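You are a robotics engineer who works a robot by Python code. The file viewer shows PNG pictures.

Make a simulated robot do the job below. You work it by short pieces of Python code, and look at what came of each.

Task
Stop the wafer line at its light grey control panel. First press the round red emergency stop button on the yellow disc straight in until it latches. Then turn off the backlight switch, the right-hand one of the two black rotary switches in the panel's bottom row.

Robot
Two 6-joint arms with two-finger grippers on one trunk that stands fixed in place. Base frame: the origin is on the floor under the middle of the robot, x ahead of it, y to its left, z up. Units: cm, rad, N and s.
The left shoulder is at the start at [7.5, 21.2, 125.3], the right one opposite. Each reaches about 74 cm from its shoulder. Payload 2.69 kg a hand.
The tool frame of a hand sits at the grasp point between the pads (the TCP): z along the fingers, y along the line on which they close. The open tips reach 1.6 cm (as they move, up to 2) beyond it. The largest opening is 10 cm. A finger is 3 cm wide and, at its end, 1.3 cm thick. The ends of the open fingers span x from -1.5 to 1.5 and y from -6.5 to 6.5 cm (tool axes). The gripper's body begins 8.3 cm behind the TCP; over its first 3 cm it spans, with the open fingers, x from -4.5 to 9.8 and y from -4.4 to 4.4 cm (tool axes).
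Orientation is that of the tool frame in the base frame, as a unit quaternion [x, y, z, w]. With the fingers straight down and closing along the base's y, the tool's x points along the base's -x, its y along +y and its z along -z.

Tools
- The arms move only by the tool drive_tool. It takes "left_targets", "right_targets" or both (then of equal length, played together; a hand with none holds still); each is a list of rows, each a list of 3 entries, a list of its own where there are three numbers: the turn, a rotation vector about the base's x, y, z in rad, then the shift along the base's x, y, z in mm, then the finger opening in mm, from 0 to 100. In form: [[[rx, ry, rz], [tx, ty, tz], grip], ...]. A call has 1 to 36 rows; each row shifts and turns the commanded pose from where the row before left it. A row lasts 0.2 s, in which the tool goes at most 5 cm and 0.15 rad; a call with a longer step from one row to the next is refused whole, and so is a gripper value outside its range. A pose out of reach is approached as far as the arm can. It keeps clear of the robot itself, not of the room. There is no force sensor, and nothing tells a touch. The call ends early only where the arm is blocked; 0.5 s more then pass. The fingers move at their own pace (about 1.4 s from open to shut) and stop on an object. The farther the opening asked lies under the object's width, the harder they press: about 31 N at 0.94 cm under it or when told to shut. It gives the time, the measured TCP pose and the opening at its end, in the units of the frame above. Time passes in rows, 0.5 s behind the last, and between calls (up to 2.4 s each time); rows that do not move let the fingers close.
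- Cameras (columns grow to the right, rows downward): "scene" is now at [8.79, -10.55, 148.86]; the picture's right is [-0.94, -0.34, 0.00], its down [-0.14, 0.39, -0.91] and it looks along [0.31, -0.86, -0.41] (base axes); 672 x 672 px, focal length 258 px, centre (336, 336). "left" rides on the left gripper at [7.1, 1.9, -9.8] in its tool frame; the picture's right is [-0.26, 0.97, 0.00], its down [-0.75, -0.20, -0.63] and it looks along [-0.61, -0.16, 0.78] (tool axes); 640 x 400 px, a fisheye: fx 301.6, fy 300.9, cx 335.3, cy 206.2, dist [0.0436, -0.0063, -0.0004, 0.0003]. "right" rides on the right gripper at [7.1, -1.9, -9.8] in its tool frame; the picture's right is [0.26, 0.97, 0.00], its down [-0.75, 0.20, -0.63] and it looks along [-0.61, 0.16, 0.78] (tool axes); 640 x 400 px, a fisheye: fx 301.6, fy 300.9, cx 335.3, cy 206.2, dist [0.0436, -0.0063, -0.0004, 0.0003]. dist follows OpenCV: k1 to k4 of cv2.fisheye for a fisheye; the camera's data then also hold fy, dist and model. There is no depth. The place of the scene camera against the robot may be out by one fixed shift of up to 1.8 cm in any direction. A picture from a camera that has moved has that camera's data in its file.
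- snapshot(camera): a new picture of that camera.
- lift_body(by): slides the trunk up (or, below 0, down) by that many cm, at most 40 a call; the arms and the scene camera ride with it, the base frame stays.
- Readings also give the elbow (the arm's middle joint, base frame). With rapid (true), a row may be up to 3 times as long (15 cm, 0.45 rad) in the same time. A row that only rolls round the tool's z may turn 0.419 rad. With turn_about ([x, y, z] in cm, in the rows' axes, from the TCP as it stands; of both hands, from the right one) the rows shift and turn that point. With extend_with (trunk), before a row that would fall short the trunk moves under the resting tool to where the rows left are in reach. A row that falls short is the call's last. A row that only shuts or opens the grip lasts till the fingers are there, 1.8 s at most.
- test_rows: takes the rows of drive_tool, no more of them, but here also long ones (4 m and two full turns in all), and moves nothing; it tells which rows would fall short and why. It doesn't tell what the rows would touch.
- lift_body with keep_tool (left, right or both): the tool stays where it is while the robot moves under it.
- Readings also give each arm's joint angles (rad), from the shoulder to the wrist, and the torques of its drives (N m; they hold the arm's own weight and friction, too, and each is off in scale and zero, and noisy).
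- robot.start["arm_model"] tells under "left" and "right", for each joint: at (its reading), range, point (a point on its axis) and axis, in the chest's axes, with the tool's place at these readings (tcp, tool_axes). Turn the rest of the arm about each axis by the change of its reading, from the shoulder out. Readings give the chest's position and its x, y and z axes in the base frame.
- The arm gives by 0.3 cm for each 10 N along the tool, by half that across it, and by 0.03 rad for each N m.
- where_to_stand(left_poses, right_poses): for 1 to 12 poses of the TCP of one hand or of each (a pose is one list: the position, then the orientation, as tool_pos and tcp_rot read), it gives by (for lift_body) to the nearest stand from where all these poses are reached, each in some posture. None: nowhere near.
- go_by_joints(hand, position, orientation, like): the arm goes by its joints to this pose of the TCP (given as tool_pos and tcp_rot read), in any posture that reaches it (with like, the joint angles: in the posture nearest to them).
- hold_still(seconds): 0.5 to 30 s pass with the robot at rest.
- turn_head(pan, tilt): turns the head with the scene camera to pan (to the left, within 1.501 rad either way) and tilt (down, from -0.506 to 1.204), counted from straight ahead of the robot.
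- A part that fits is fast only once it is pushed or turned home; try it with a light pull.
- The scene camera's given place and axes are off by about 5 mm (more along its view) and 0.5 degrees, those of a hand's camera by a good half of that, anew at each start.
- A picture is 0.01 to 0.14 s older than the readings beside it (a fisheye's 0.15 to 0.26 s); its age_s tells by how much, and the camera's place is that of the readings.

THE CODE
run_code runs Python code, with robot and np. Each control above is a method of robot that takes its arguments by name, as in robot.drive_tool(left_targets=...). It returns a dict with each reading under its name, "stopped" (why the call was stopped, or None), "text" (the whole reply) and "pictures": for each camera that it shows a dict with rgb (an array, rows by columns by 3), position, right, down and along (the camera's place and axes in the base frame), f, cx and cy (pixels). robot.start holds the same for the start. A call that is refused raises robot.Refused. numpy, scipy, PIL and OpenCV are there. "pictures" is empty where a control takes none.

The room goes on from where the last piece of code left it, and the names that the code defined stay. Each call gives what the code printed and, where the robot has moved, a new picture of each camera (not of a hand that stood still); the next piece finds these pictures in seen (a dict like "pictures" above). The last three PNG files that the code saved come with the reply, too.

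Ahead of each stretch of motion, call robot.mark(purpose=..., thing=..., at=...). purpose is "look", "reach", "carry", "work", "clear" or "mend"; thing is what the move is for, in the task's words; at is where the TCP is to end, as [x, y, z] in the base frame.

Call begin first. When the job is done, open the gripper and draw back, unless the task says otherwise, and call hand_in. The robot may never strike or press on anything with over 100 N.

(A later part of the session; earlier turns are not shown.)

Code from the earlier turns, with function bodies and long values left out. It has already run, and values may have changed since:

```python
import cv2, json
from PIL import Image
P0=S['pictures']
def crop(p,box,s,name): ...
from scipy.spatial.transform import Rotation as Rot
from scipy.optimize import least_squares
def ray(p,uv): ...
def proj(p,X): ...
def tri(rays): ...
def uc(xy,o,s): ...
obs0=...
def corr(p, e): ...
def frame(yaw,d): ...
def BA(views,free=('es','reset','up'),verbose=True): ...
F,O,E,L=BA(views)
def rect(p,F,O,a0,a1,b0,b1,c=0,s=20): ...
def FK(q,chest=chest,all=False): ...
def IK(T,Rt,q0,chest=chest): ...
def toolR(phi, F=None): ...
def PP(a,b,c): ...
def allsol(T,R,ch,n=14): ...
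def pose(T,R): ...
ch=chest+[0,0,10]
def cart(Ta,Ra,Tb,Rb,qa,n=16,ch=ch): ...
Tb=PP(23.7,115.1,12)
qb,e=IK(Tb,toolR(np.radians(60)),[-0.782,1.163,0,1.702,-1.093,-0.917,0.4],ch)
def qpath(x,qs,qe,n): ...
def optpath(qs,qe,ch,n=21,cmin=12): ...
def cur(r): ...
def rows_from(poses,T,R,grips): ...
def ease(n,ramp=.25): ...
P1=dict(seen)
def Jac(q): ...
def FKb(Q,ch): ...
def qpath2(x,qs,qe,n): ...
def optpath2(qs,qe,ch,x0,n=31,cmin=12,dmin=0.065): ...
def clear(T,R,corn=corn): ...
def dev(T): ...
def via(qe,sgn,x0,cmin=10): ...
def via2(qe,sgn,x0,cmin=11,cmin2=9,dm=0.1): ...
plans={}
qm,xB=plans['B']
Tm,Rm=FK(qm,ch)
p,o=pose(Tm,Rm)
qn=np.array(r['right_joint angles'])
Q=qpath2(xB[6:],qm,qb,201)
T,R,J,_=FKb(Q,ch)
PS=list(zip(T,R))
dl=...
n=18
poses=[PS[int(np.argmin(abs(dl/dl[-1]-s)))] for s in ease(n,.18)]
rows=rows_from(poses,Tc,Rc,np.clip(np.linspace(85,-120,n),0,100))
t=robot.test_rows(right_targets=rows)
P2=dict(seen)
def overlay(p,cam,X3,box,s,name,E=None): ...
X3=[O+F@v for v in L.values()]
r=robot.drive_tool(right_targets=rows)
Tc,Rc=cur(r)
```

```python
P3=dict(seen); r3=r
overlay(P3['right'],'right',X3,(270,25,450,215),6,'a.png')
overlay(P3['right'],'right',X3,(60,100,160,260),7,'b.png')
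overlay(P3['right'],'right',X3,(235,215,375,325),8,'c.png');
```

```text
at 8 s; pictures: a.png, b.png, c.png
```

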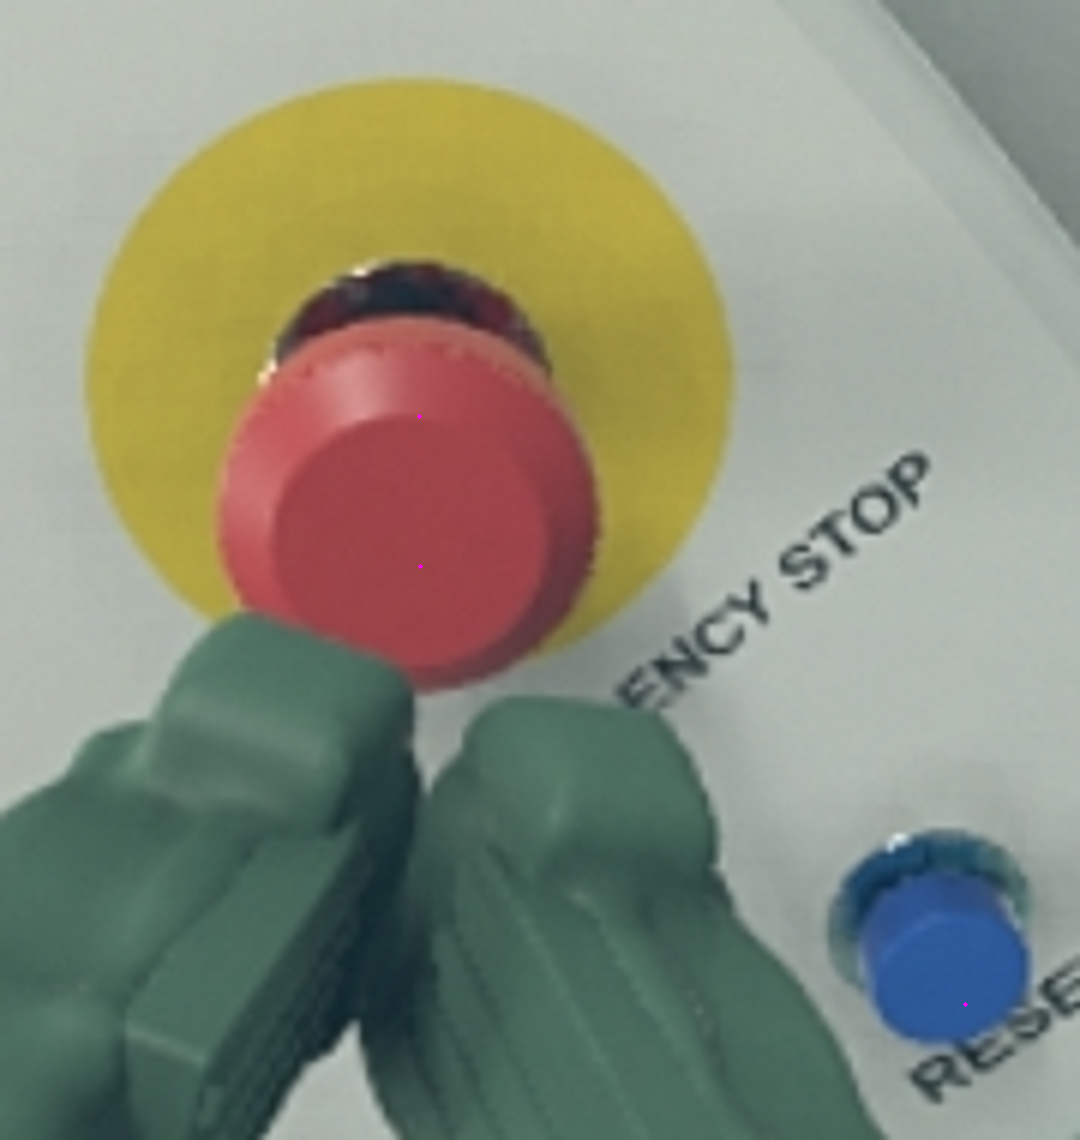

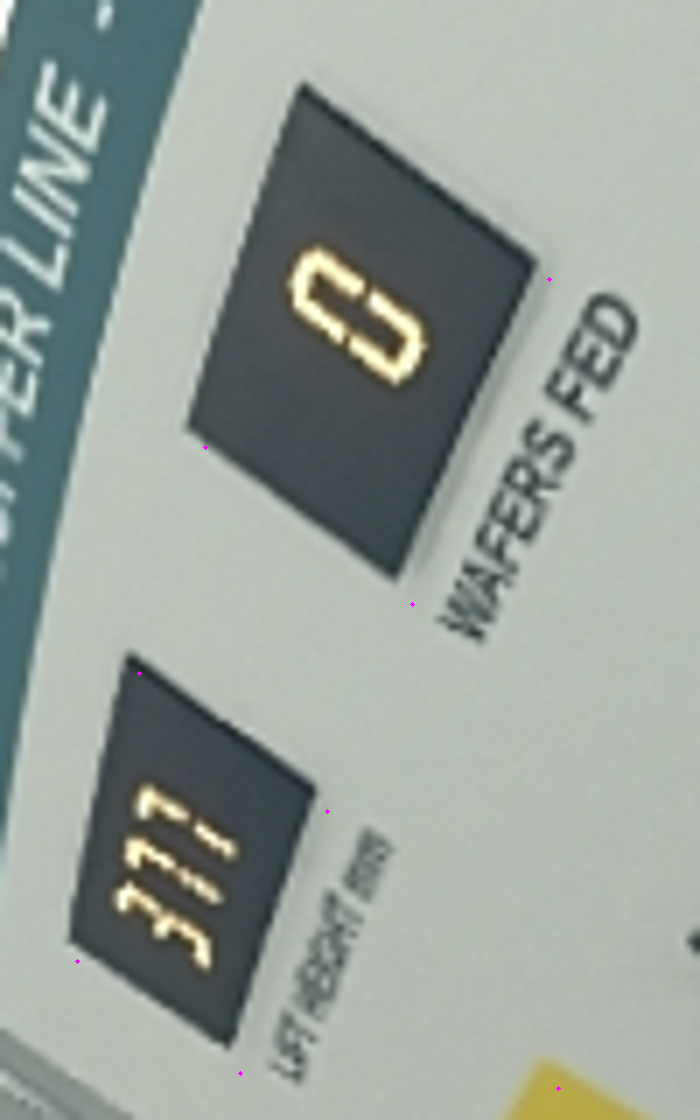

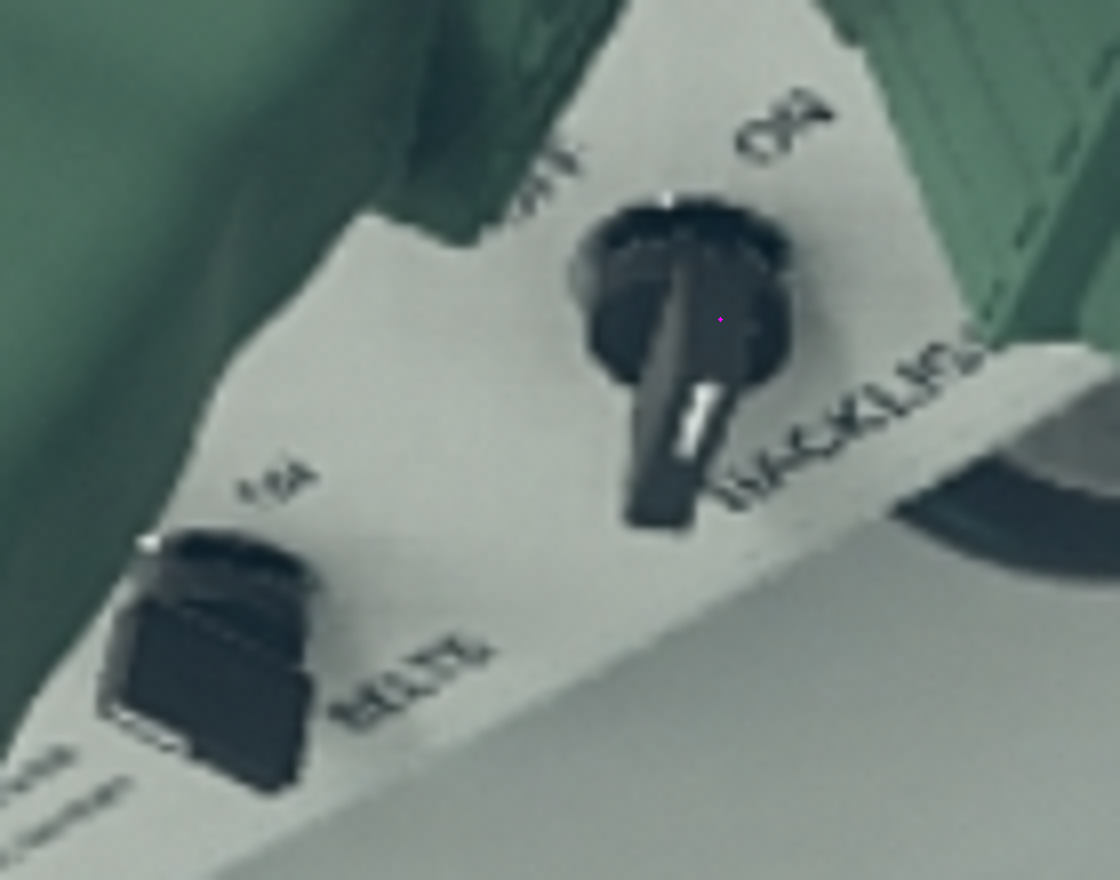

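```python
def U(d,o,s): return {k:np.array(uc(v,o,s)) for k,v in d.items()}
o3={**U({'es':(410,540),'disc':(411,383),'reset':(950,978)},(270,25),6),
    **U({'d2TR':(303,82),'d2BR':(539,262),'d2BL':(397,581),'d2TL':(186,428),'d1TR':(128,652),'d1BR':(318,791),'d1BL':(230,1050),'d1TL':(68,940),'yTR':(543,1055)},(60,100),7),
    **U({'f_mark':(697,420),'f_bmark':(145,728)},(235,215),8)}
g=np.asarray(P3['right']['rgb']).astype(float).mean(2)
def blob(g,u,v,w=5):
    s=g[v-w:v+w+1,u-w:u+w+1];m=np.maximum(0,np.median(s)-15-s);yy,xx=np.mgrid[v-w:v+w+1,u-w:u+w+1];return np.array([(m*xx).sum(),(m*yy).sum()])/m.sum()
o3['sBR']=blob(g,500,171);print(o3['sBR'])
o2={**U({'d2TR':(86,804),'d2BR':(231,707),'d2TL':(247,1046),'sBL':(897,890),'yBR':(747,856),'yBL':(807,1008),'reset':(684,38)},(0,0),3),**U({'f_mark':(410,293),'f_bmark':(565,1060)},(205,85),8)}
o1=U({'sBR':(406,79),'d1BR':(615,795),'d1TR':(587,866),'d1TL':(740,967),'d1BL':(754,897),'yTL':(810,842),'yTR':(694,742),'yBR':(736,620),'d2BR':(401,610),'d2TR':(353,683),'sBL':(864,626)},(0,10),3)
obs0['scene'].pop('blbase');obs0['left'].pop('blbase')
obs0['scene']['f_mark']=uc((966,676),(80,260),5)
views=[(c,P0[c],obs0[c]) for c in obs0]+[('right',P1['right'],o1),('right',P2['right'],o2),('right',P3['right'],o3)]
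F,O,E,L=BA(views)
for c,p,o in views:
    q=corr(p,E[c]);print(c,{k:np.round(proj(q,O+F@L[k])-o[k],1).tolist() for k in o if k in L})
```

```text
[499.515 171.046]
cost 42.137943984479406 yaw 135.44427725959483 d -77.03815933878421
{'scene': array([ 0.003,  0.158, -0.744, -0.001,  0.002,  0.004]), 'right': array([-0.112,  0.412,  0.597, -0.009,  0.001, -0.004]), 'left': array([ 0.07 ,  0.07 , -0.085, -0.001, -0.003,  0.   ])}
d1BL [-14.283 125.506   0.007] [ 64.911 -43.868 125.506]
d1BR [ -4.456 125.58   -0.033] [ 58.045 -50.898 125.58 ]
d1TL [-14.317 129.653   0.006] [ 64.935 -43.844 129.653]
d1TR [ -4.342 129.722   0.035] [ 57.916 -50.932 129.722]
d2BL [  1.576 125.579   0.122] [ 53.702 -55.088 125.579]
d2BR [  8.515 125.648   0.097] [ 48.852 -60.05  125.648]
d2TL [  1.481 129.797   0.138] [ 53.757 -55.009 129.797]
d2TR [  8.462 129.843   0.074] [ 48.905 -60.028 129.843]
disc [ 23.662 114.994  -0.053] [ 38.331 -70.948 114.994]
es [ 23.527 114.859   4.631] [ 35.089 -67.565 114.859]
f_bmark [ -1.032 104.71    2.871] [ 53.573 -51.301 104.71 ]
f_mark [ 10.758 104.178   2.846] [ 45.32  -59.719 104.178]
reset [ 23.597 103.792   1.364] [ 37.368 -69.908 103.792]
sBL [-19.133  99.494  -0.001] [ 68.319 -40.418  99.494]
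sBR [29.561 99.298 -0.015] [ 34.166 -75.125  99.298]
up [ 10.052 117.924   1.184] [ 46.999 -60.383 117.924]
yBL [-17.706 109.88   -0.014] [ 67.328 -41.443 109.88 ]
yBR [ -7.933 109.948   0.019] [ 60.447 -48.384 109.948]
yTL [-17.675 119.798  -0.013] [ 67.305 -41.464 119.798]
yTR [ -7.835 119.674  -0.011] [ 60.4   -48.475 119.674]
scene {'sBL': [-0.0, 0.1], 'sBR': [-0.0, -0.1], 'yTL': [-0.3, 0.0], 'yTR': [0.2, 0.2], 'yBR': [-0.5, -0.2], 'yBL': [0.2, -0.1], 'd1TL': [0.2, 0.1], 'd1TR': [0.3, 0.3], 'd1BR': [-0.1, 0.1], 'd1BL': [0.0, -0.2], 'd2TL': [-0.5, -0.2], 'd2BL': [0.0, -0.2], 'es': [0.3, 0.1], 'reset': [0.3, 0.3], 'disc': [0.3, -0.7], 'f_mark': [-0.4, -0.1]}
right {'sBR': [-0.6, -0.6], 'sBL': [-0.3, 0.0], 'yTL': [0.0, 0.0], 'yTR': [-0.5, 0.3], 'yBR': [-0.4, 0.0], 'yBL': [0.1, 0.1], 'd2TR': [0.3, -0.0], 'd2BR': [0.7, 0.1], 'es': [-0.7, 0.1], 'reset': [-0.8, 0.7], 'up': [0.0, -0.1], 'disc': [-1.3, -0.5]}
left {'sBR': [-0.0, 0.0], 'sBL': [-0.0, 0.2], 'yTL': [-0.4, 0.1], 'yTR': [-0.2, 0.1], 'yBR': [0.1, 0.2], 'yBL': [0.0, -0.1], 'd1TL': [0.2, 0.0], 'd1TR': [-0.2, 0.0], 'd1BR': [0.0, -0.2], 'd1BL': [0.3, -0.2], 'd2TL': [0.0, 0.6], 'd2BL': [0.1, 0.0], 'd2BR': [0.2, -0.1], 'reset': [-0.2, -1.1], 'up': [0.0, 0.2]}
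right {'sBR': [-0.2, -0.0], 'd1BR': [0.3, -0.1], 'd1TR': [0.8, 0.3], 'd1TL': [0.3, -0.0], 'd1BL': [0.1, -0.1], 'yTL': [0.0, -0.3], 'yTR': [0.1, 0.1], 'yBR': [-0.0, 0.3], 'd2BR': [0.3, 0.3], 'd2TR': [0.4, 0.6], 'sBL': [0.2, -0.0]}
right {'d2TR': [-0.7, -0.5], 'd2BR': [-0.6, -1.7], 'd2TL': [0.0, -0.4], 'sBL': [0.1, -0.0], 'yBR': [0.4, -0.5], 'yBL': [0.2, 0.1], 'reset': [0.1, -0.0], 'f_mark': [0.5, -0.0], 'f_bmark': [-0.1, -0.0]}
right {'es': [-0.0, 0.2], 'disc': [-0.2, 0.9], 'reset': [-0.0, 0.1], 'd2TR': [0.0, 0.2], 'd2BR': [-0.1, 0.1], 'd2BL': [0.1, 0.0], 'd2TL': [-0.2, 0.0], 'd1TR': [0.2, -0.3], 'd1BR': [-0.1, -0.5], 'd1BL': [-0.1, -0.2], 'd1TL': [-0.0, -0.4], 'yTR': [0.1, 0.9], 'f_mark': [-0.0, -0.3], 'f_bmark': [-0.0, 0.1], 'sBR': [-0.2, 0.9]}
at 8 s; pictures: none, as the robot has not moved
```

```python
Tc,Rc=cur(r3); Lc=F.T@(Tc-O); print(Lc)
ea,eb=23.58,114.9
Rp=toolR(np.radians(60))
cs=[11.3,9.9,8.5,7.4,6.8,6.4,6.05,5.7,5.4,5.1,4.9]
poses=[]
for i,c in enumerate(cs):
    w=min(1,(i+1)/3)
    poses.append((PP(Lc[0]+(ea-Lc[0])*w,Lc[1]+(eb-Lc[1])*w,c),Rot.from_rotvec(Rot.from_matrix(Rp@Rc.T).as_rotvec()*w).as_matrix()@Rc))
rows=rows_from(poses,Tc,Rc,[0]*len(cs))
print(robot.test_rows(right_targets=rows)['text'])
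robot.mark(purpose="work",thing="red emergency stop button",at=[float(v) for v in poses[-1][0]])
r=robot.drive_tool(right_targets=rows); print(r['text']); cmd=poses[-1]
Tc,Rc=cur(r); print(F.T@(Tc-O),F.T@Rc)
```

```text
[ 23.864 115.05   12.493]
every row is in reach
t: 9.9
left_tool_pos: [26.96, 28.79, 139.86]
left_tcp_rot: [0.001, 1.0, -0.001, 0.001]
left_opening: 10.02
left_joint angles: [0.286, 2.466, 0.0, 1.89, -0.635, 1.59, -2.859]
left_joint torques: [3.18, 6.29, 0.11, -2.95, 0.86, 0.07, -0.04]
left_elbow: [5.77, 39.11, 157.31]
right_tool_pos: [34.12, -66.68, 114.87]
right_tcp_rot: [0.43, -0.56, 0.701, -0.096]
right_opening: 0.0
right_joint angles: [-0.534, 1.143, 0.0, 1.429, -1.133, -0.702, 0.44]
right_joint torques: [1.28, 10.39, 0.05, 0.77, 0.25, -0.36, -0.05]
right_elbow: [-1.38, -46.9, 124.48]
right joints allow a turn about the tool's z of: [2.443, -3.316]
trunk travel left (down, up): [-90.9, 3.1]
chest position: [-0.15, 0.05, 134.97]
chest axes: [[1.0, -0.0001, 0.0011], [0.0001, 1.0, -0.001], [-0.0011, 0.001, 1.0]]
head pan, tilt: [-1.227, 0.424]
stopped in row 10 (right hand): the arm was blocked; the commanded pose is now the measured one
[ 23.575 114.87    5.942] [[ 0.868  0.496  0.002]
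 [ 0.496 -0.868  0.002]
 [ 0.003 -0.001 -1.   ]]
at 10 s; pictures: scene, right
```

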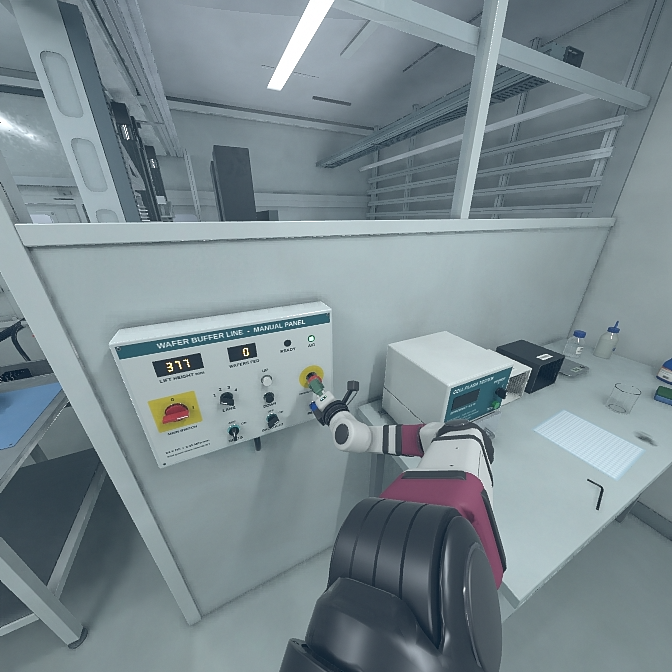

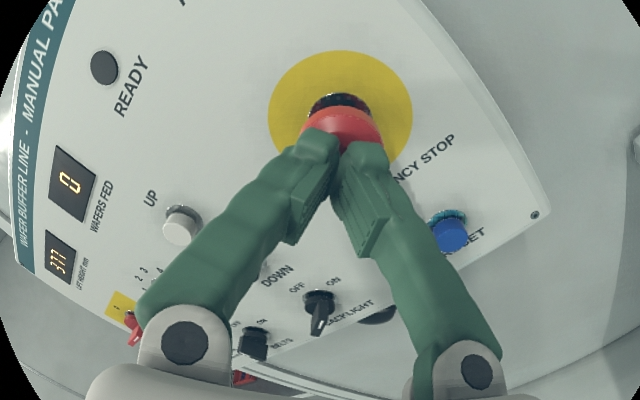

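```python
P4=dict(seen); r4=r
def circ(a,b,c,rad,n=48): return [PP(a+rad*np.cos(t),b+rad*np.sin(t),c) for t in np.linspace(0,2*np.pi,n,endpoint=False)]
def redfit(p,box):
    im=np.asarray(p['rgb']).astype(float);m=(im[...,0]-im[...,1]>40)&(im[...,0]-im[...,2]>30)&(im[...,0]>110)&(im[...,1]<0.75*im[...,0])
    mm=np.zeros_like(m);mm[box[1]:box[3],box[0]:box[2]]=1;return m&mm
a=overlay(P3['right'],'right',circ(23.53,114.86,4.63,1.4)+circ(23.53,114.86,3.9,2.0)+circ(23.6,114.9,0,4.0),(260,30,420,170),6,None)
b=overlay(P4['right'],'right',circ(23.53,114.86,3.9,2.0)+circ(23.6,114.9,0,4.0),(260,40,420,180),6,None)
Image.fromarray(a).save('a.png');Image.fromarray(b).save('b.png')
overlay(P4['right'],'right',[O+F@L[k] for k in('f_mark','f_bmark')],(225,255,395,375),7,'c.png');
```

```text
at 10 s; pictures: a.png, b.png, c.png
```

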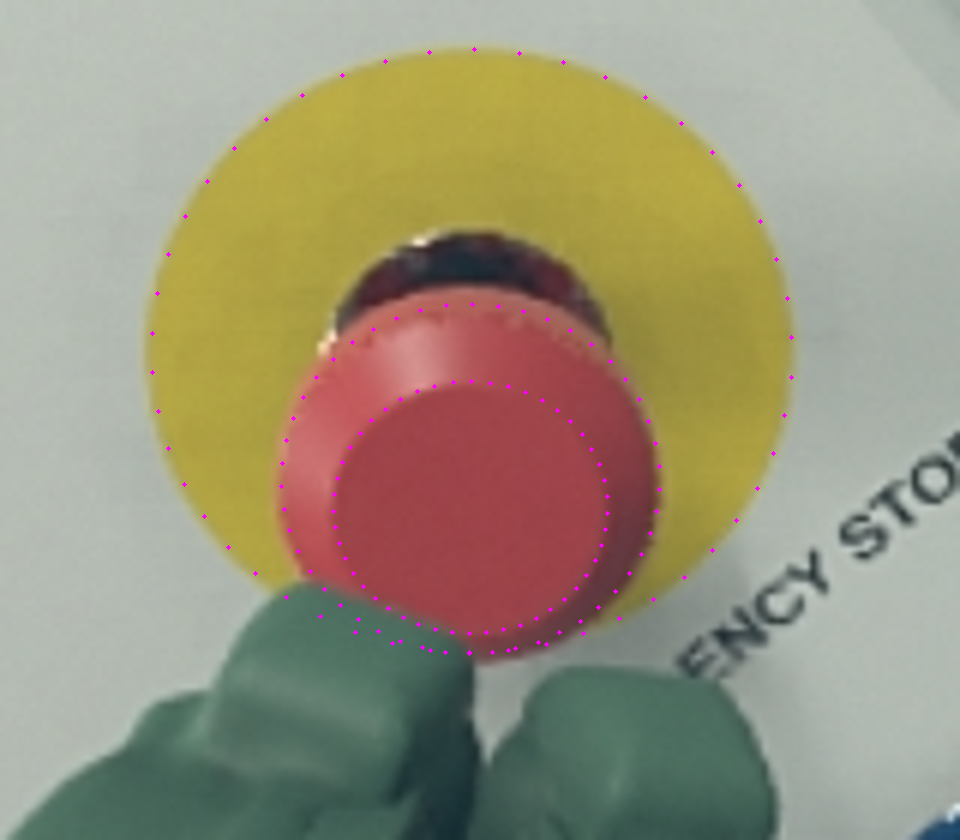

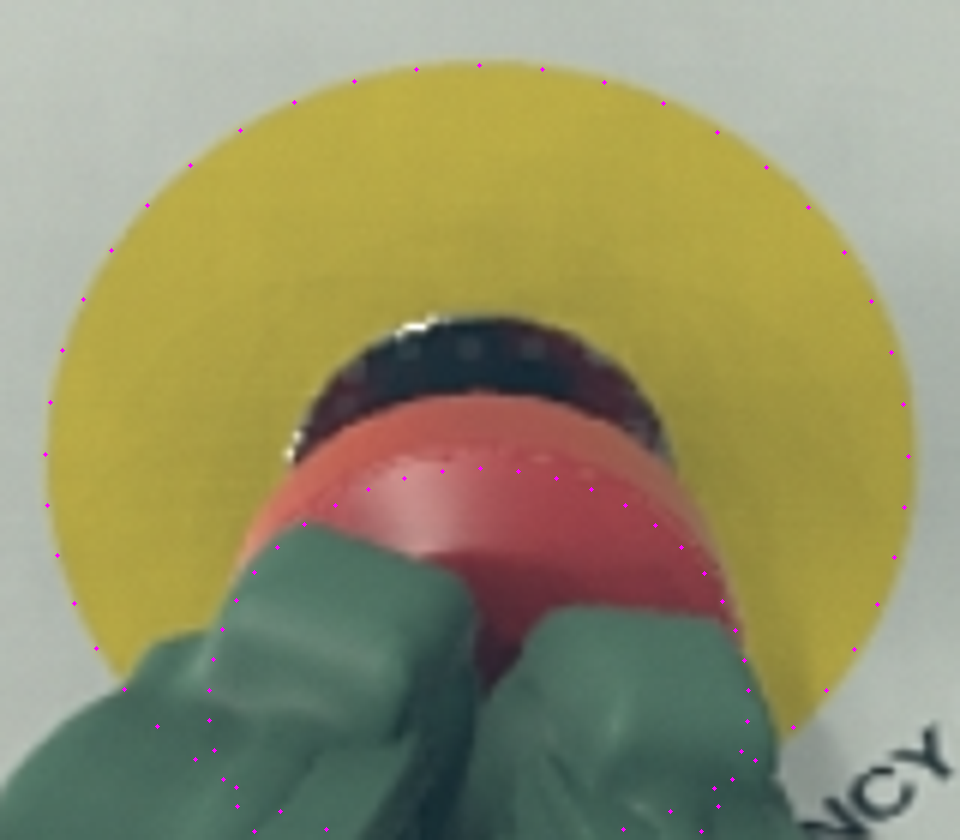

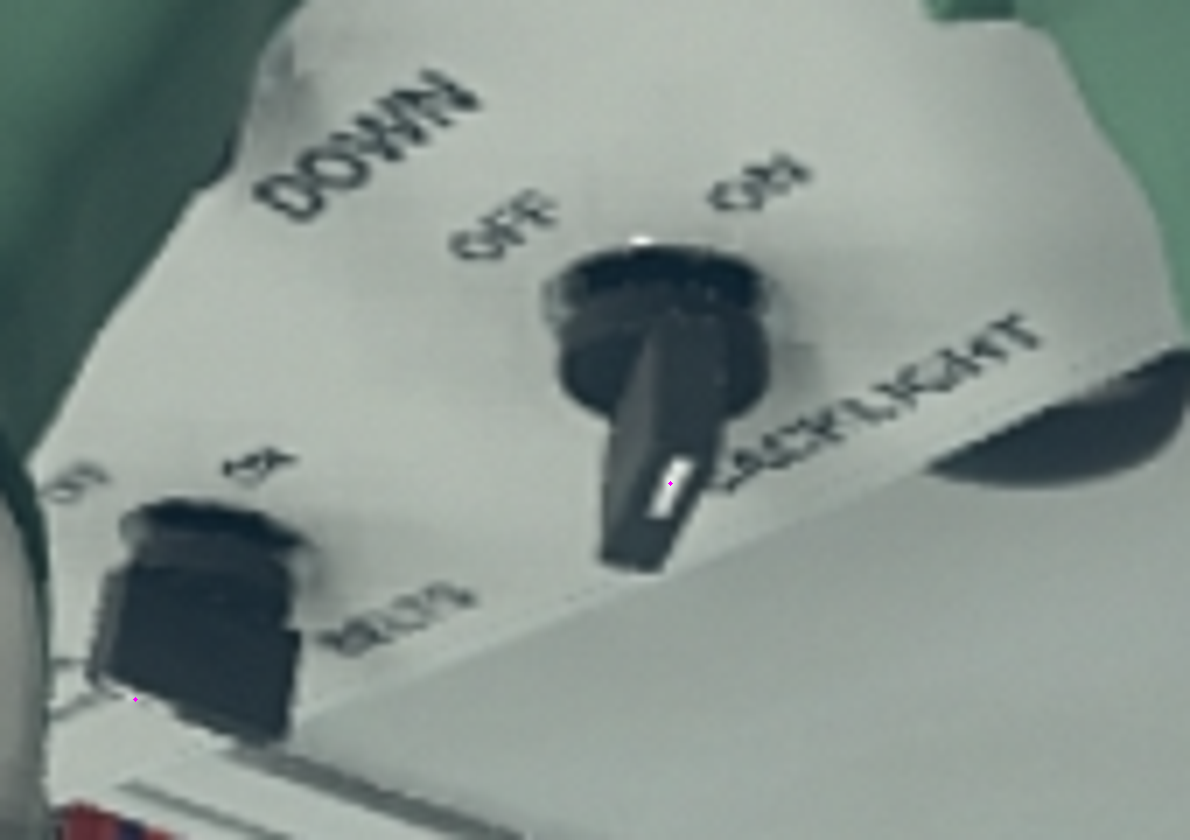

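```python
Tc,Rc=cur(r4); Lc=F.T@(Tc-O)
poses=[(PP(Lc[0],Lc[1],c),Rc) for c in (6.4,7.3,8.3,8.8)]
rows=rows_from(poses,Tc,Rc,[0]*4)
robot.mark(purpose="clear",thing="red emergency stop button",at=[float(v) for v in poses[-1][0]])
r=robot.drive_tool(right_targets=rows); print(r['text']); cmd=poses[-1]
Tc,Rc=cur(r); print(F.T@(Tc-O),F.T@Rc)
```

```text
t: 11.3
left_tool_pos: [27.26, 28.69, 139.89]
left_tcp_rot: [0.001, 1.0, 0.0, 0.0]
left_opening: 10.02
left_joint angles: [0.286, 2.466, 0.0, 1.89, -0.634, 1.588, -2.861]
left_joint torques: [3.87, 5.34, 0.18, -3.02, 0.82, 0.1, 0.0]
left_elbow: [5.43, 39.22, 157.62]
right_tool_pos: [32.24, -64.92, 114.65]
right_tcp_rot: [0.432, -0.561, 0.7, -0.097]
right_opening: 0.0
right_joint angles: [-0.639, 1.152, 0.0, 1.546, -1.107, -0.789, 0.424]
right_joint torques: [0.03, 9.77, 0.06, 1.42, 0.1, -0.87, -0.05]
right_elbow: [-3.38, -47.11, 125.64]
right joints allow a turn about the tool's z of: [2.443, -3.316]
trunk travel left (down, up): [-90.9, 3.1]
chest position: [-0.0, 0.05, 134.96]
chest axes: [[1.0, 0.0, -0.0001], [0.0, 1.0, 0.0002], [0.0001, -0.0002, 1.0]]
head pan, tilt: [-1.227, 0.424]
[ 23.64  114.65    8.517] [[ 0.869  0.496 -0.001]
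 [ 0.496 -0.869 -0.002]
 [-0.002  0.001 -1.   ]]
at 11 s; pictures: scene, right
```

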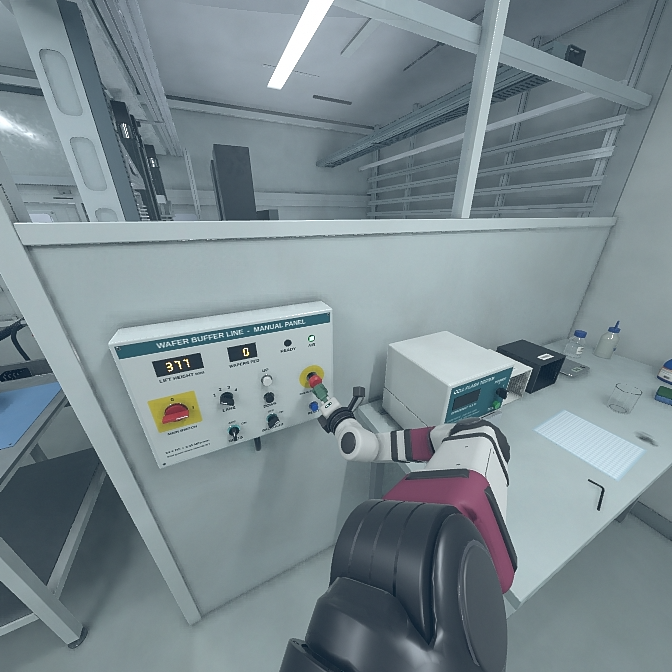

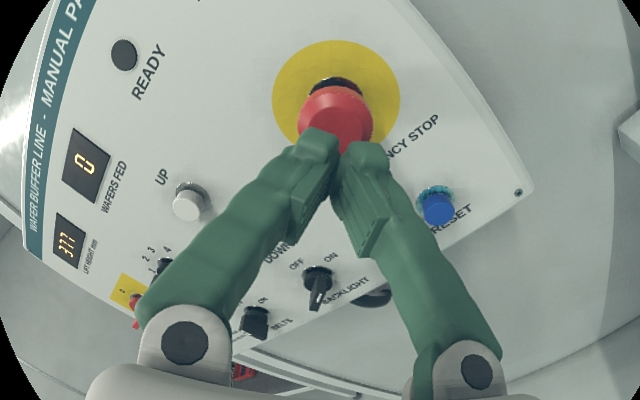

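```python
P5=dict(seen); r5=r
from scipy.ndimage import map_coordinates, gaussian_filter
def edge_pts(p,ch_img,a,b,c,rad,angs,span=5):
    q=corr(p,E['right']);out=[]
    for t in angs:
        u0=proj(q,PP(a+rad*np.sin(t),b+rad*np.cos(t),c));u1=proj(q,PP(a+1.05*rad*np.sin(t),b+1.05*rad*np.cos(t),c));d=(u1-u0)/np.linalg.norm(u1-u0)
        s=np.arange(-span,span,.1);v=map_coordinates(ch_img,[u0[1]+s*d[1],u0[0]+s*d[0]],order=3)
        gr=-np.gradient(v);out.append(u0+s[np.argmax(gr)]*d)
    return np.array(out)
def onplane(q,uv,c):
    o,d=ray(q,uv);o=F.T@(o-O);d=F.T@d;return o+d*(c-o[2])/d[2]
def depthfit(p):
    im=np.asarray(p['rgb']).astype(float);q=corr(p,E['right'])
    ye=edge_pts(p,gaussian_filter(im[...,0]-im[...,2],.7),23.6,114.9,0,4.05,np.radians(np.arange(-50,150,5)))
    s=least_squares(lambda x:[np.linalg.norm(onplane(q,u,x[2])[:2]-x[:2])-4.05 for u in ye],[23.6,114.9,0],loss='soft_l1',f_scale=.03)
    re=edge_pts(p,gaussian_filter(im[...,0],.7),s.x[0],s.x[1],s.x[2]+3.1,2.0,np.radians(np.arange(30,70,3)),span=7)
    s2=least_squares(lambda x:[np.linalg.norm(onplane(q,u,x[0]+s.x[2])[:2]-s.x[:2])-2.0 for u in re],[3.2],loss='soft_l1',f_scale=.03)
    return s.x,np.std(s.fun),s2.x,np.std(s2.fun)
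for P in (P3,P4,P5): print(depthfit(P['right']))
overlay(P5['right'],'right',circ(23.53,114.86,4.63,1.4)+circ(23.53,114.86,3.9,2.0)+circ(23.6,114.9,0,4.0),(260,30,420,170),6,'a.png')
overlay(P5['right'],'right',[O+F@L[k] for k in('f_mark','f_bmark')],(225,235,395,355),7,'b.png');
```

```text
(array([ 23.549, 114.888,  -0.08 ]), np.float64(0.0072713943861857505), array([3.378]), np.float64(0.006984809124608407))
(array([ 23.613, 114.844,  -0.068]), np.float64(0.004316557190228714), array([2.596]), np.float64(0.012380283959694937))
(array([ 23.556, 114.784,   0.15 ]), np.float64(0.004023943588227796), array([2.581]), np.float64(0.011137022272837695))
at 11 s; pictures: a.png, b.png
```

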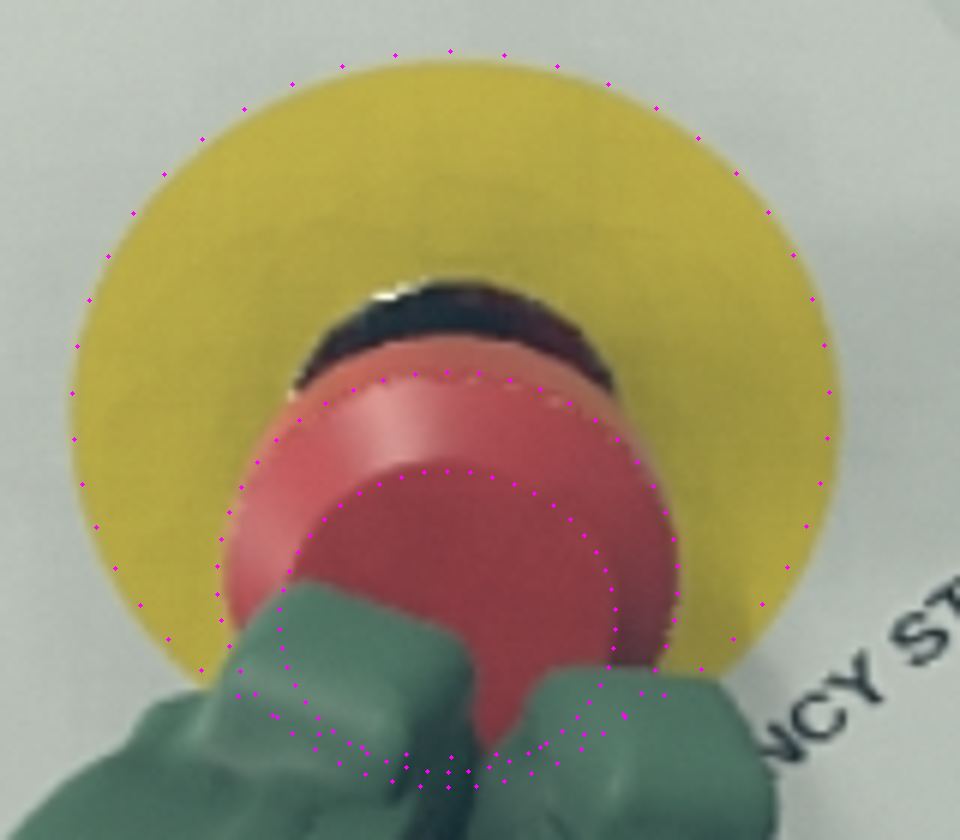

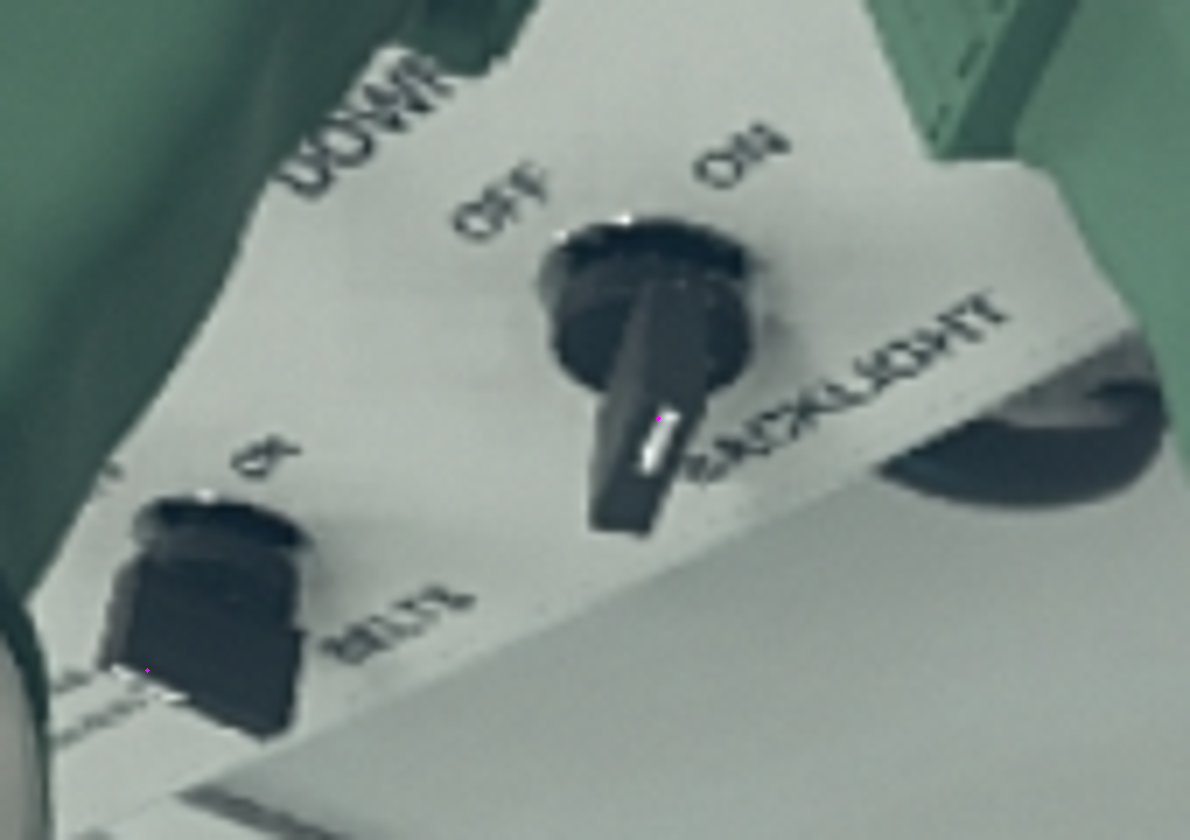

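```python
def gridrect(p,c,a0=7,a1=14,b0=100.5,b1=107.5,s=55,cam='right'):
    im=rect(corr(p,E[cam]),F,O,a0,a1,b0,b1,c,s).copy()
    im=np.clip(255*(im/255.)**.6,0,255).astype(np.uint8)
    for a in np.arange(np.ceil(a0),a1):
        for b in np.arange(np.ceil(b0),b1): cv2.circle(im,(int((a-a0)*s),int((b1-b)*s)),1,(255,0,255),-1)
    return im
Image.fromarray(np.vstack([np.hstack([gridrect(P['right'],c) for P in (P2,P3,P4)]) for c in (0,1.1,2.85)])).save('a.png')
im=overlay(P2['right'],'right',circ(10.1,103.85,0,1.5,24)+circ(10.1,103.85,1.1,1.25,24),(220,105,280,150),18,None)
Image.fromarray(np.clip(255*(im/255.)**.6,0,255).astype(np.uint8)).save('b.png')
im=overlay(P4['right'],'right',circ(10.1,103.85,0,1.5,24)+circ(10.1,103.85,1.1,1.25,24),(290,280,350,345),15,None)
Image.fromarray(np.clip(255*(im/255.)**.6,0,255).astype(np.uint8)).save('c.png')
```

```text
at 11 s; pictures: a.png, b.png, c.png
```

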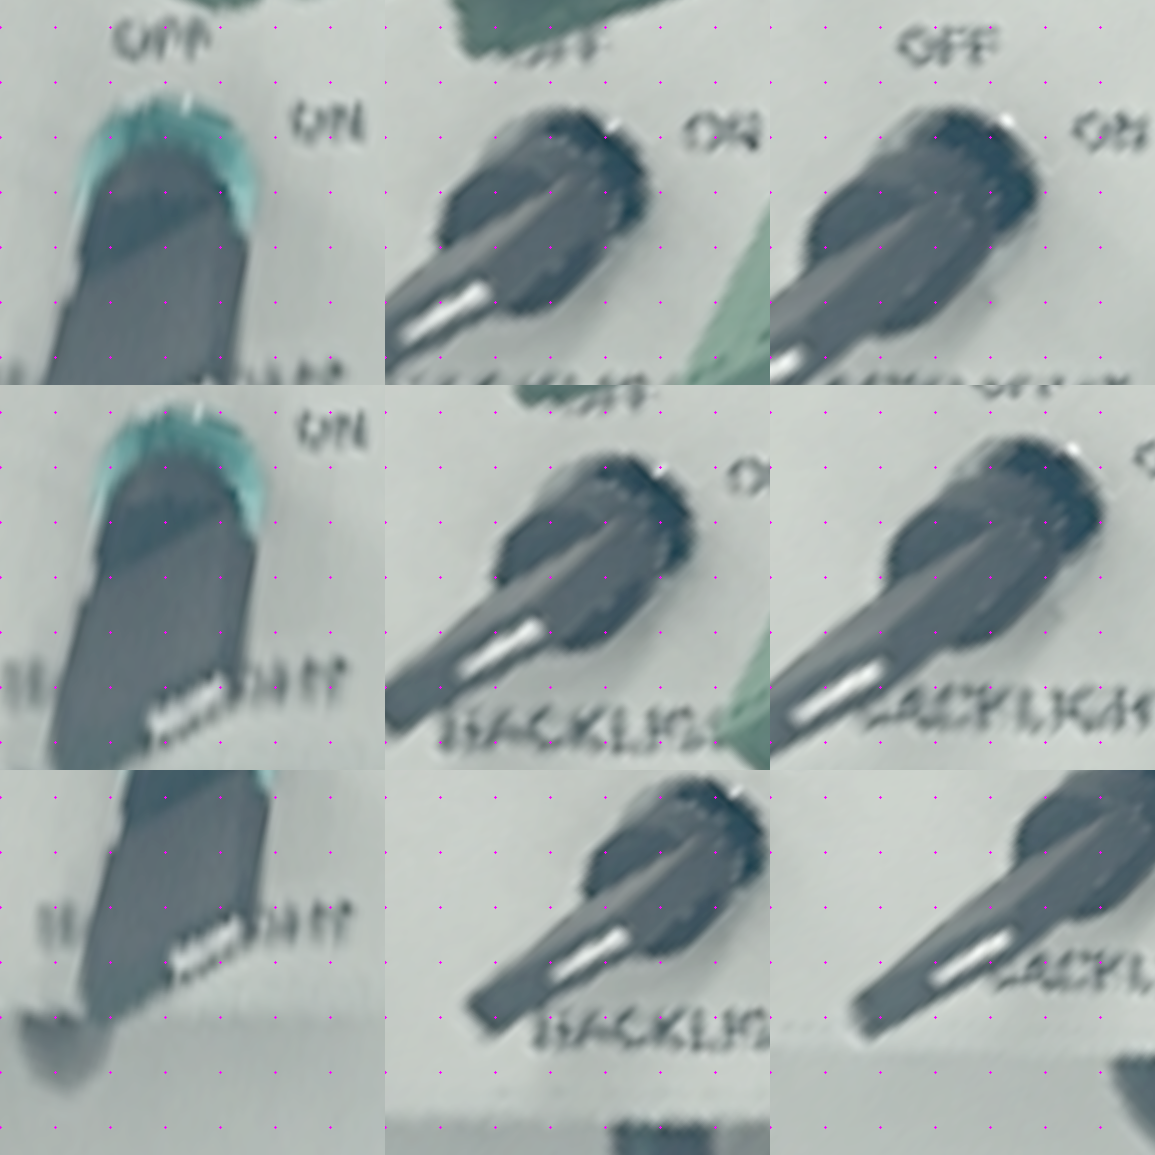

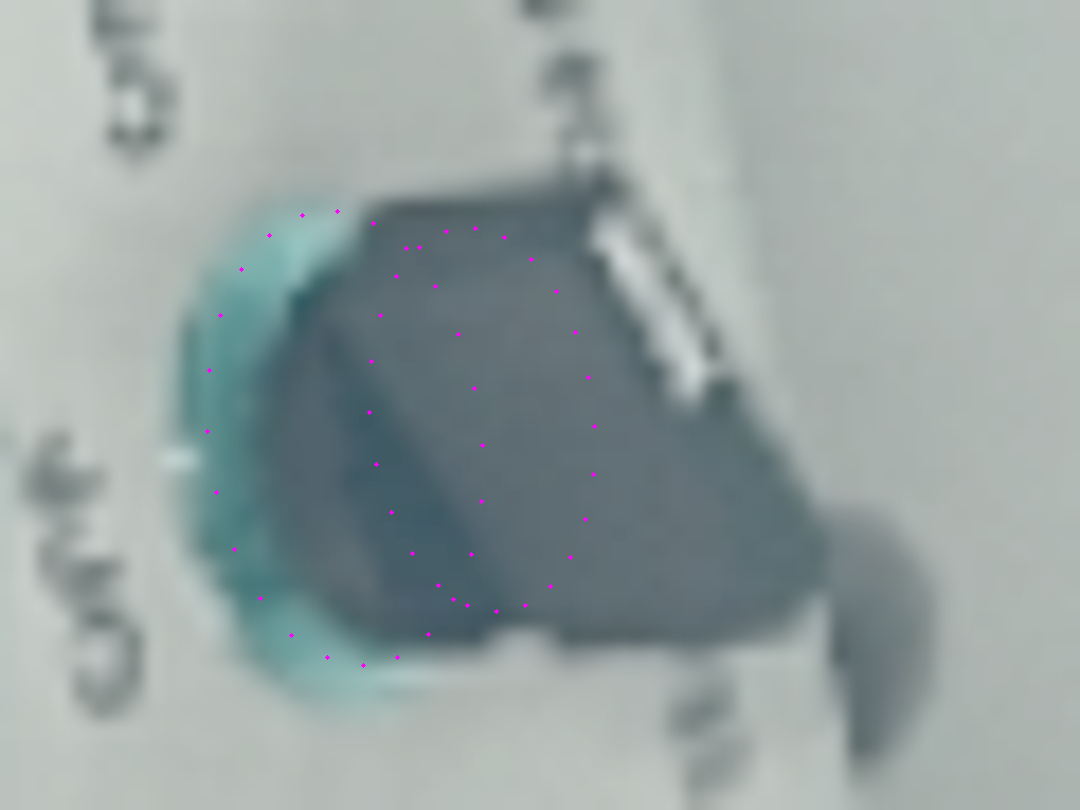

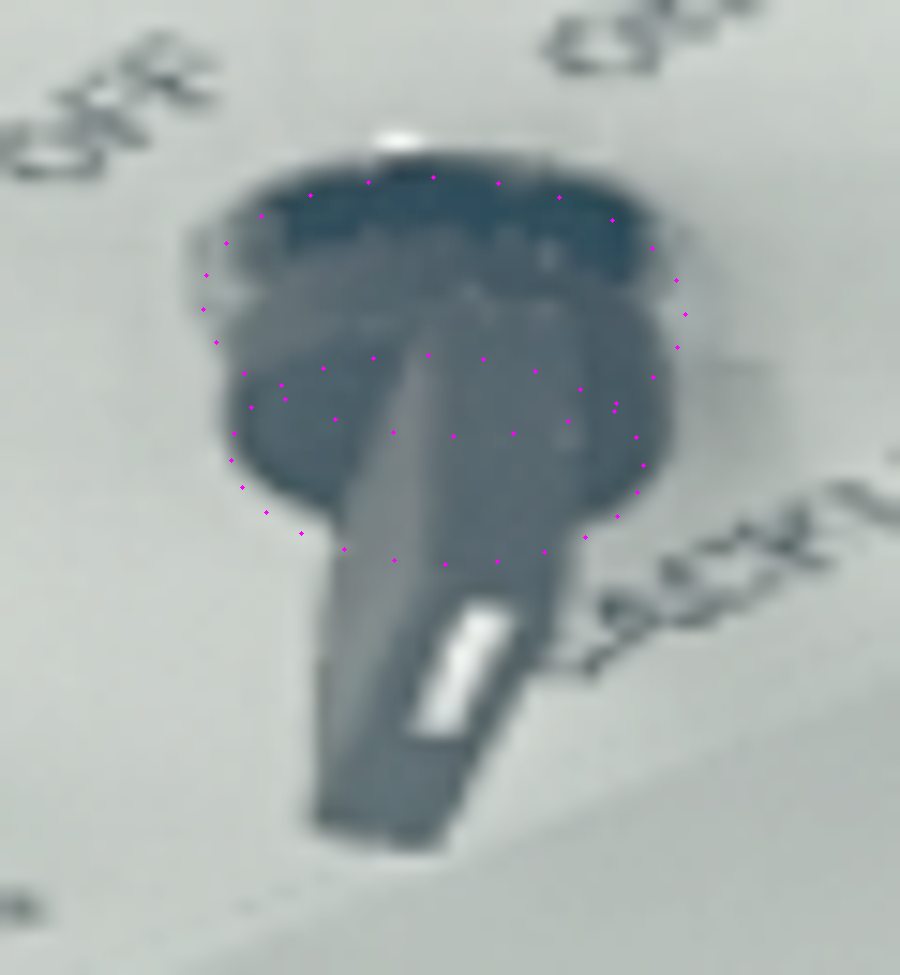

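```python
ka,kb=10.08,103.83
Lc=F.T@(cmd[0]-O)
n=9;poses=[]
for s in ease(n,.3):
    poses.append((PP(Lc[0]+(ka-Lc[0])*s,Lc[1]+(kb-Lc[1])*s,Lc[2]+(6.6-Lc[2])*s**2),Rot.from_rotvec(Rot.from_matrix(Rp@cmd[1].T).as_rotvec()*s).as_matrix()@cmd[1]))
rows=rows_from(poses,cmd[0],cmd[1],[0,10,20,28,28,28,28,28,28])
# also test the grasp and the turn that follow
nxt=[(PP(ka,kb,3.4),Rp)]+[(PP(ka,kb,3.4),toolR(np.radians(a))) for a in (45,30,15,0,-5)]+[(PP(ka,kb,12),toolR(0))]
print(robot.test_rows(right_targets=rows+rows_from(nxt,*poses[-1],[28]*len(nxt)))['text'])
robot.mark(purpose="reach",thing="backlight switch",at=[float(v) for v in PP(ka,kb,3.4)])
r=robot.drive_tool(right_targets=rows); print(r['text']); cmd=poses[-1]
Tc,Rc=cur(r); print(F.T@(Tc-O),F.T@Rc)
```

```text
every row is in reach
t: 13.4
left_tool_pos: [27.27, 28.71, 139.89]
left_tcp_rot: [0.001, 1.0, 0.0, 0.0]
left_opening: 10.02
left_joint angles: [0.286, 2.466, 0.0, 1.89, -0.635, 1.588, -2.861]
left_joint torques: [3.06, 6.14, -0.04, -3.08, 0.84, 0.1, -0.02]
left_elbow: [5.53, 39.29, 157.61]
right_tool_pos: [43.21, -56.86, 103.74]
right_tcp_rot: [0.436, -0.559, 0.699, -0.094]
right_opening: 2.81
right_joint angles: [-0.106, 0.611, 0.0, 1.166, -1.545, -0.637, 0.237]
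right_joint torques: [3.83, 7.61, 0.06, 3.96, 0.07, -0.64, -0.07]
right_elbow: [6.42, -37.73, 111.44]
right joints allow a turn about the tool's z of: [2.793, -3.142]
trunk travel left (down, up): [-90.9, 3.1]
chest position: [-0.0, 0.07, 134.96]
chest axes: [[1.0, 0.0001, -0.0002], [-0.0001, 1.0, 0.0001], [0.0002, -0.0001, 1.0]]
head pan, tilt: [-1.227, 0.424]
[ 10.2   103.74    6.355] [[ 0.863  0.504 -0.003]
 [ 0.504 -0.863 -0.005]
 [-0.005  0.003 -1.   ]]
at 13 s; pictures: scene, right
```

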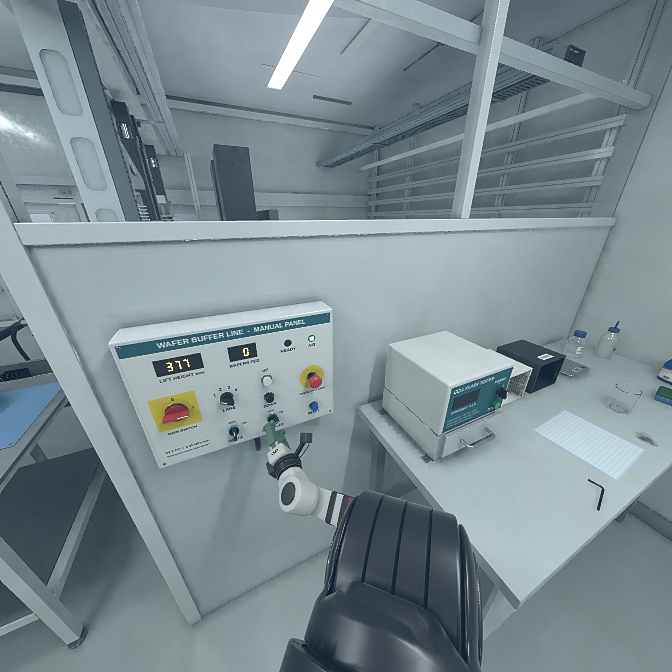

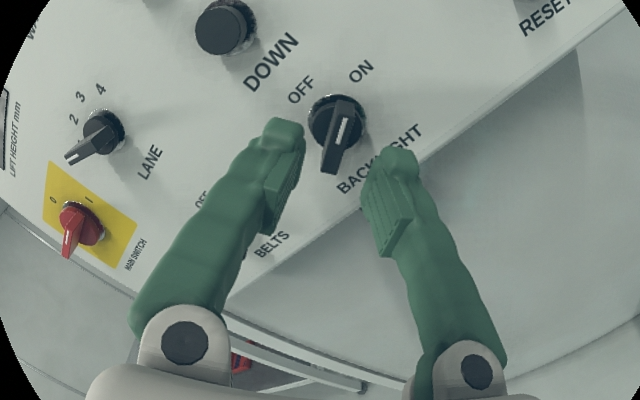

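```python
r6=r; s=robot.snapshot(camera="right"); print(s['text']); p6=s['pictures']['right']; print(p6['position'],seen['right']['position'])
q=corr(p6,E['right'])
Image.fromarray(np.hstack([gridrect(p6,c) for c in (0,0.9,2.85)])).save('a.png')
Tc,Rc=cur(r6)
tp=[Tc+Rc@np.array([x,y,z]) for x in(-1.5,0,1.5) for y in(-1.4,0,1.4) for z in (2,)]+[Tc+Rc@np.array([x,0,3.5]) for x in np.arange(-1.5,1.6,.5)]
im=overlay(p6,'right',tp,(255,70,435,210),6,None);Image.fromarray(np.clip(255*(im/255.)**.7,0,255).astype(np.uint8)).save('b.png')
```

```text
taken
[ 32.65 -53.51 108.99] [ 32.65 -53.51 108.99]
at 13 s; pictures: a.png, b.png
```

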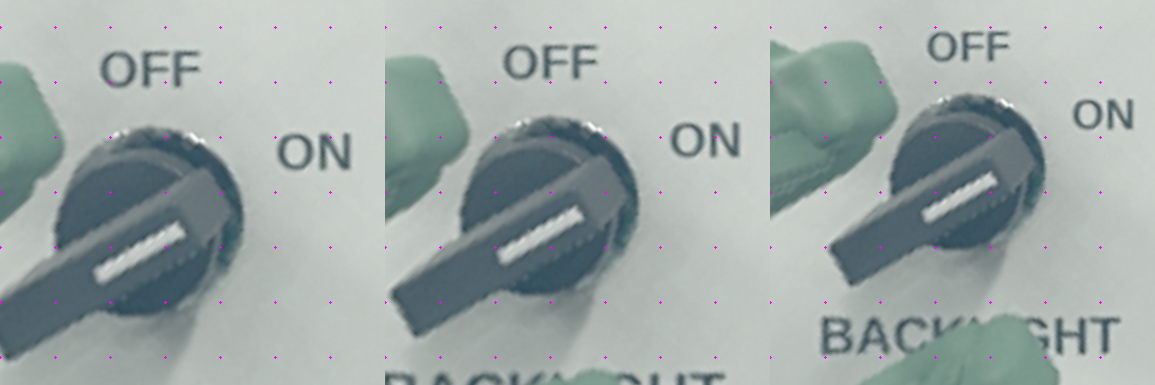

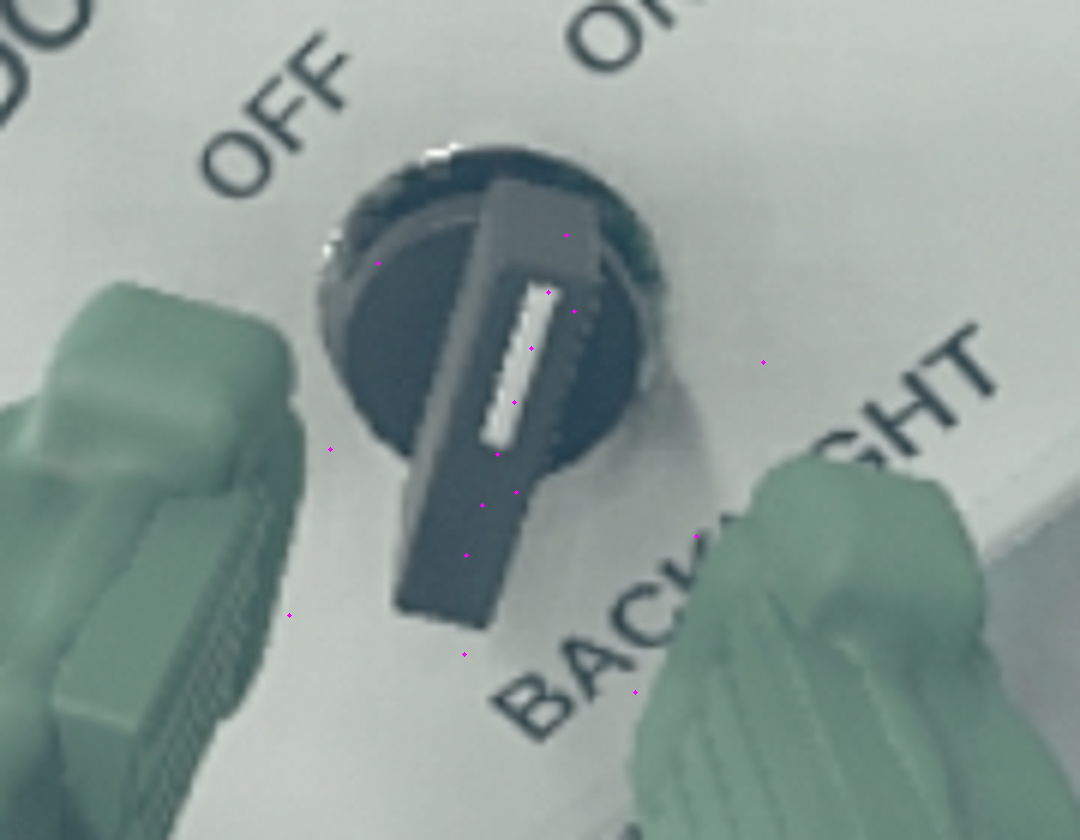

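```python
VV={'P0':P0['right'],'P1':P1['right'],'P2':P2['right'],'P3':P3['right'],'P4':P4['right'],'P6':p6}
ims=[rect(corr(VV[k],E['right']),F,O,-6,31,97,134,0,14) for k in VV]
Image.fromarray(np.vstack([np.hstack(ims[:3]),np.hstack(ims[3:])])).save('a.png')
```

```text
at 13 s; pictures: a.png
```

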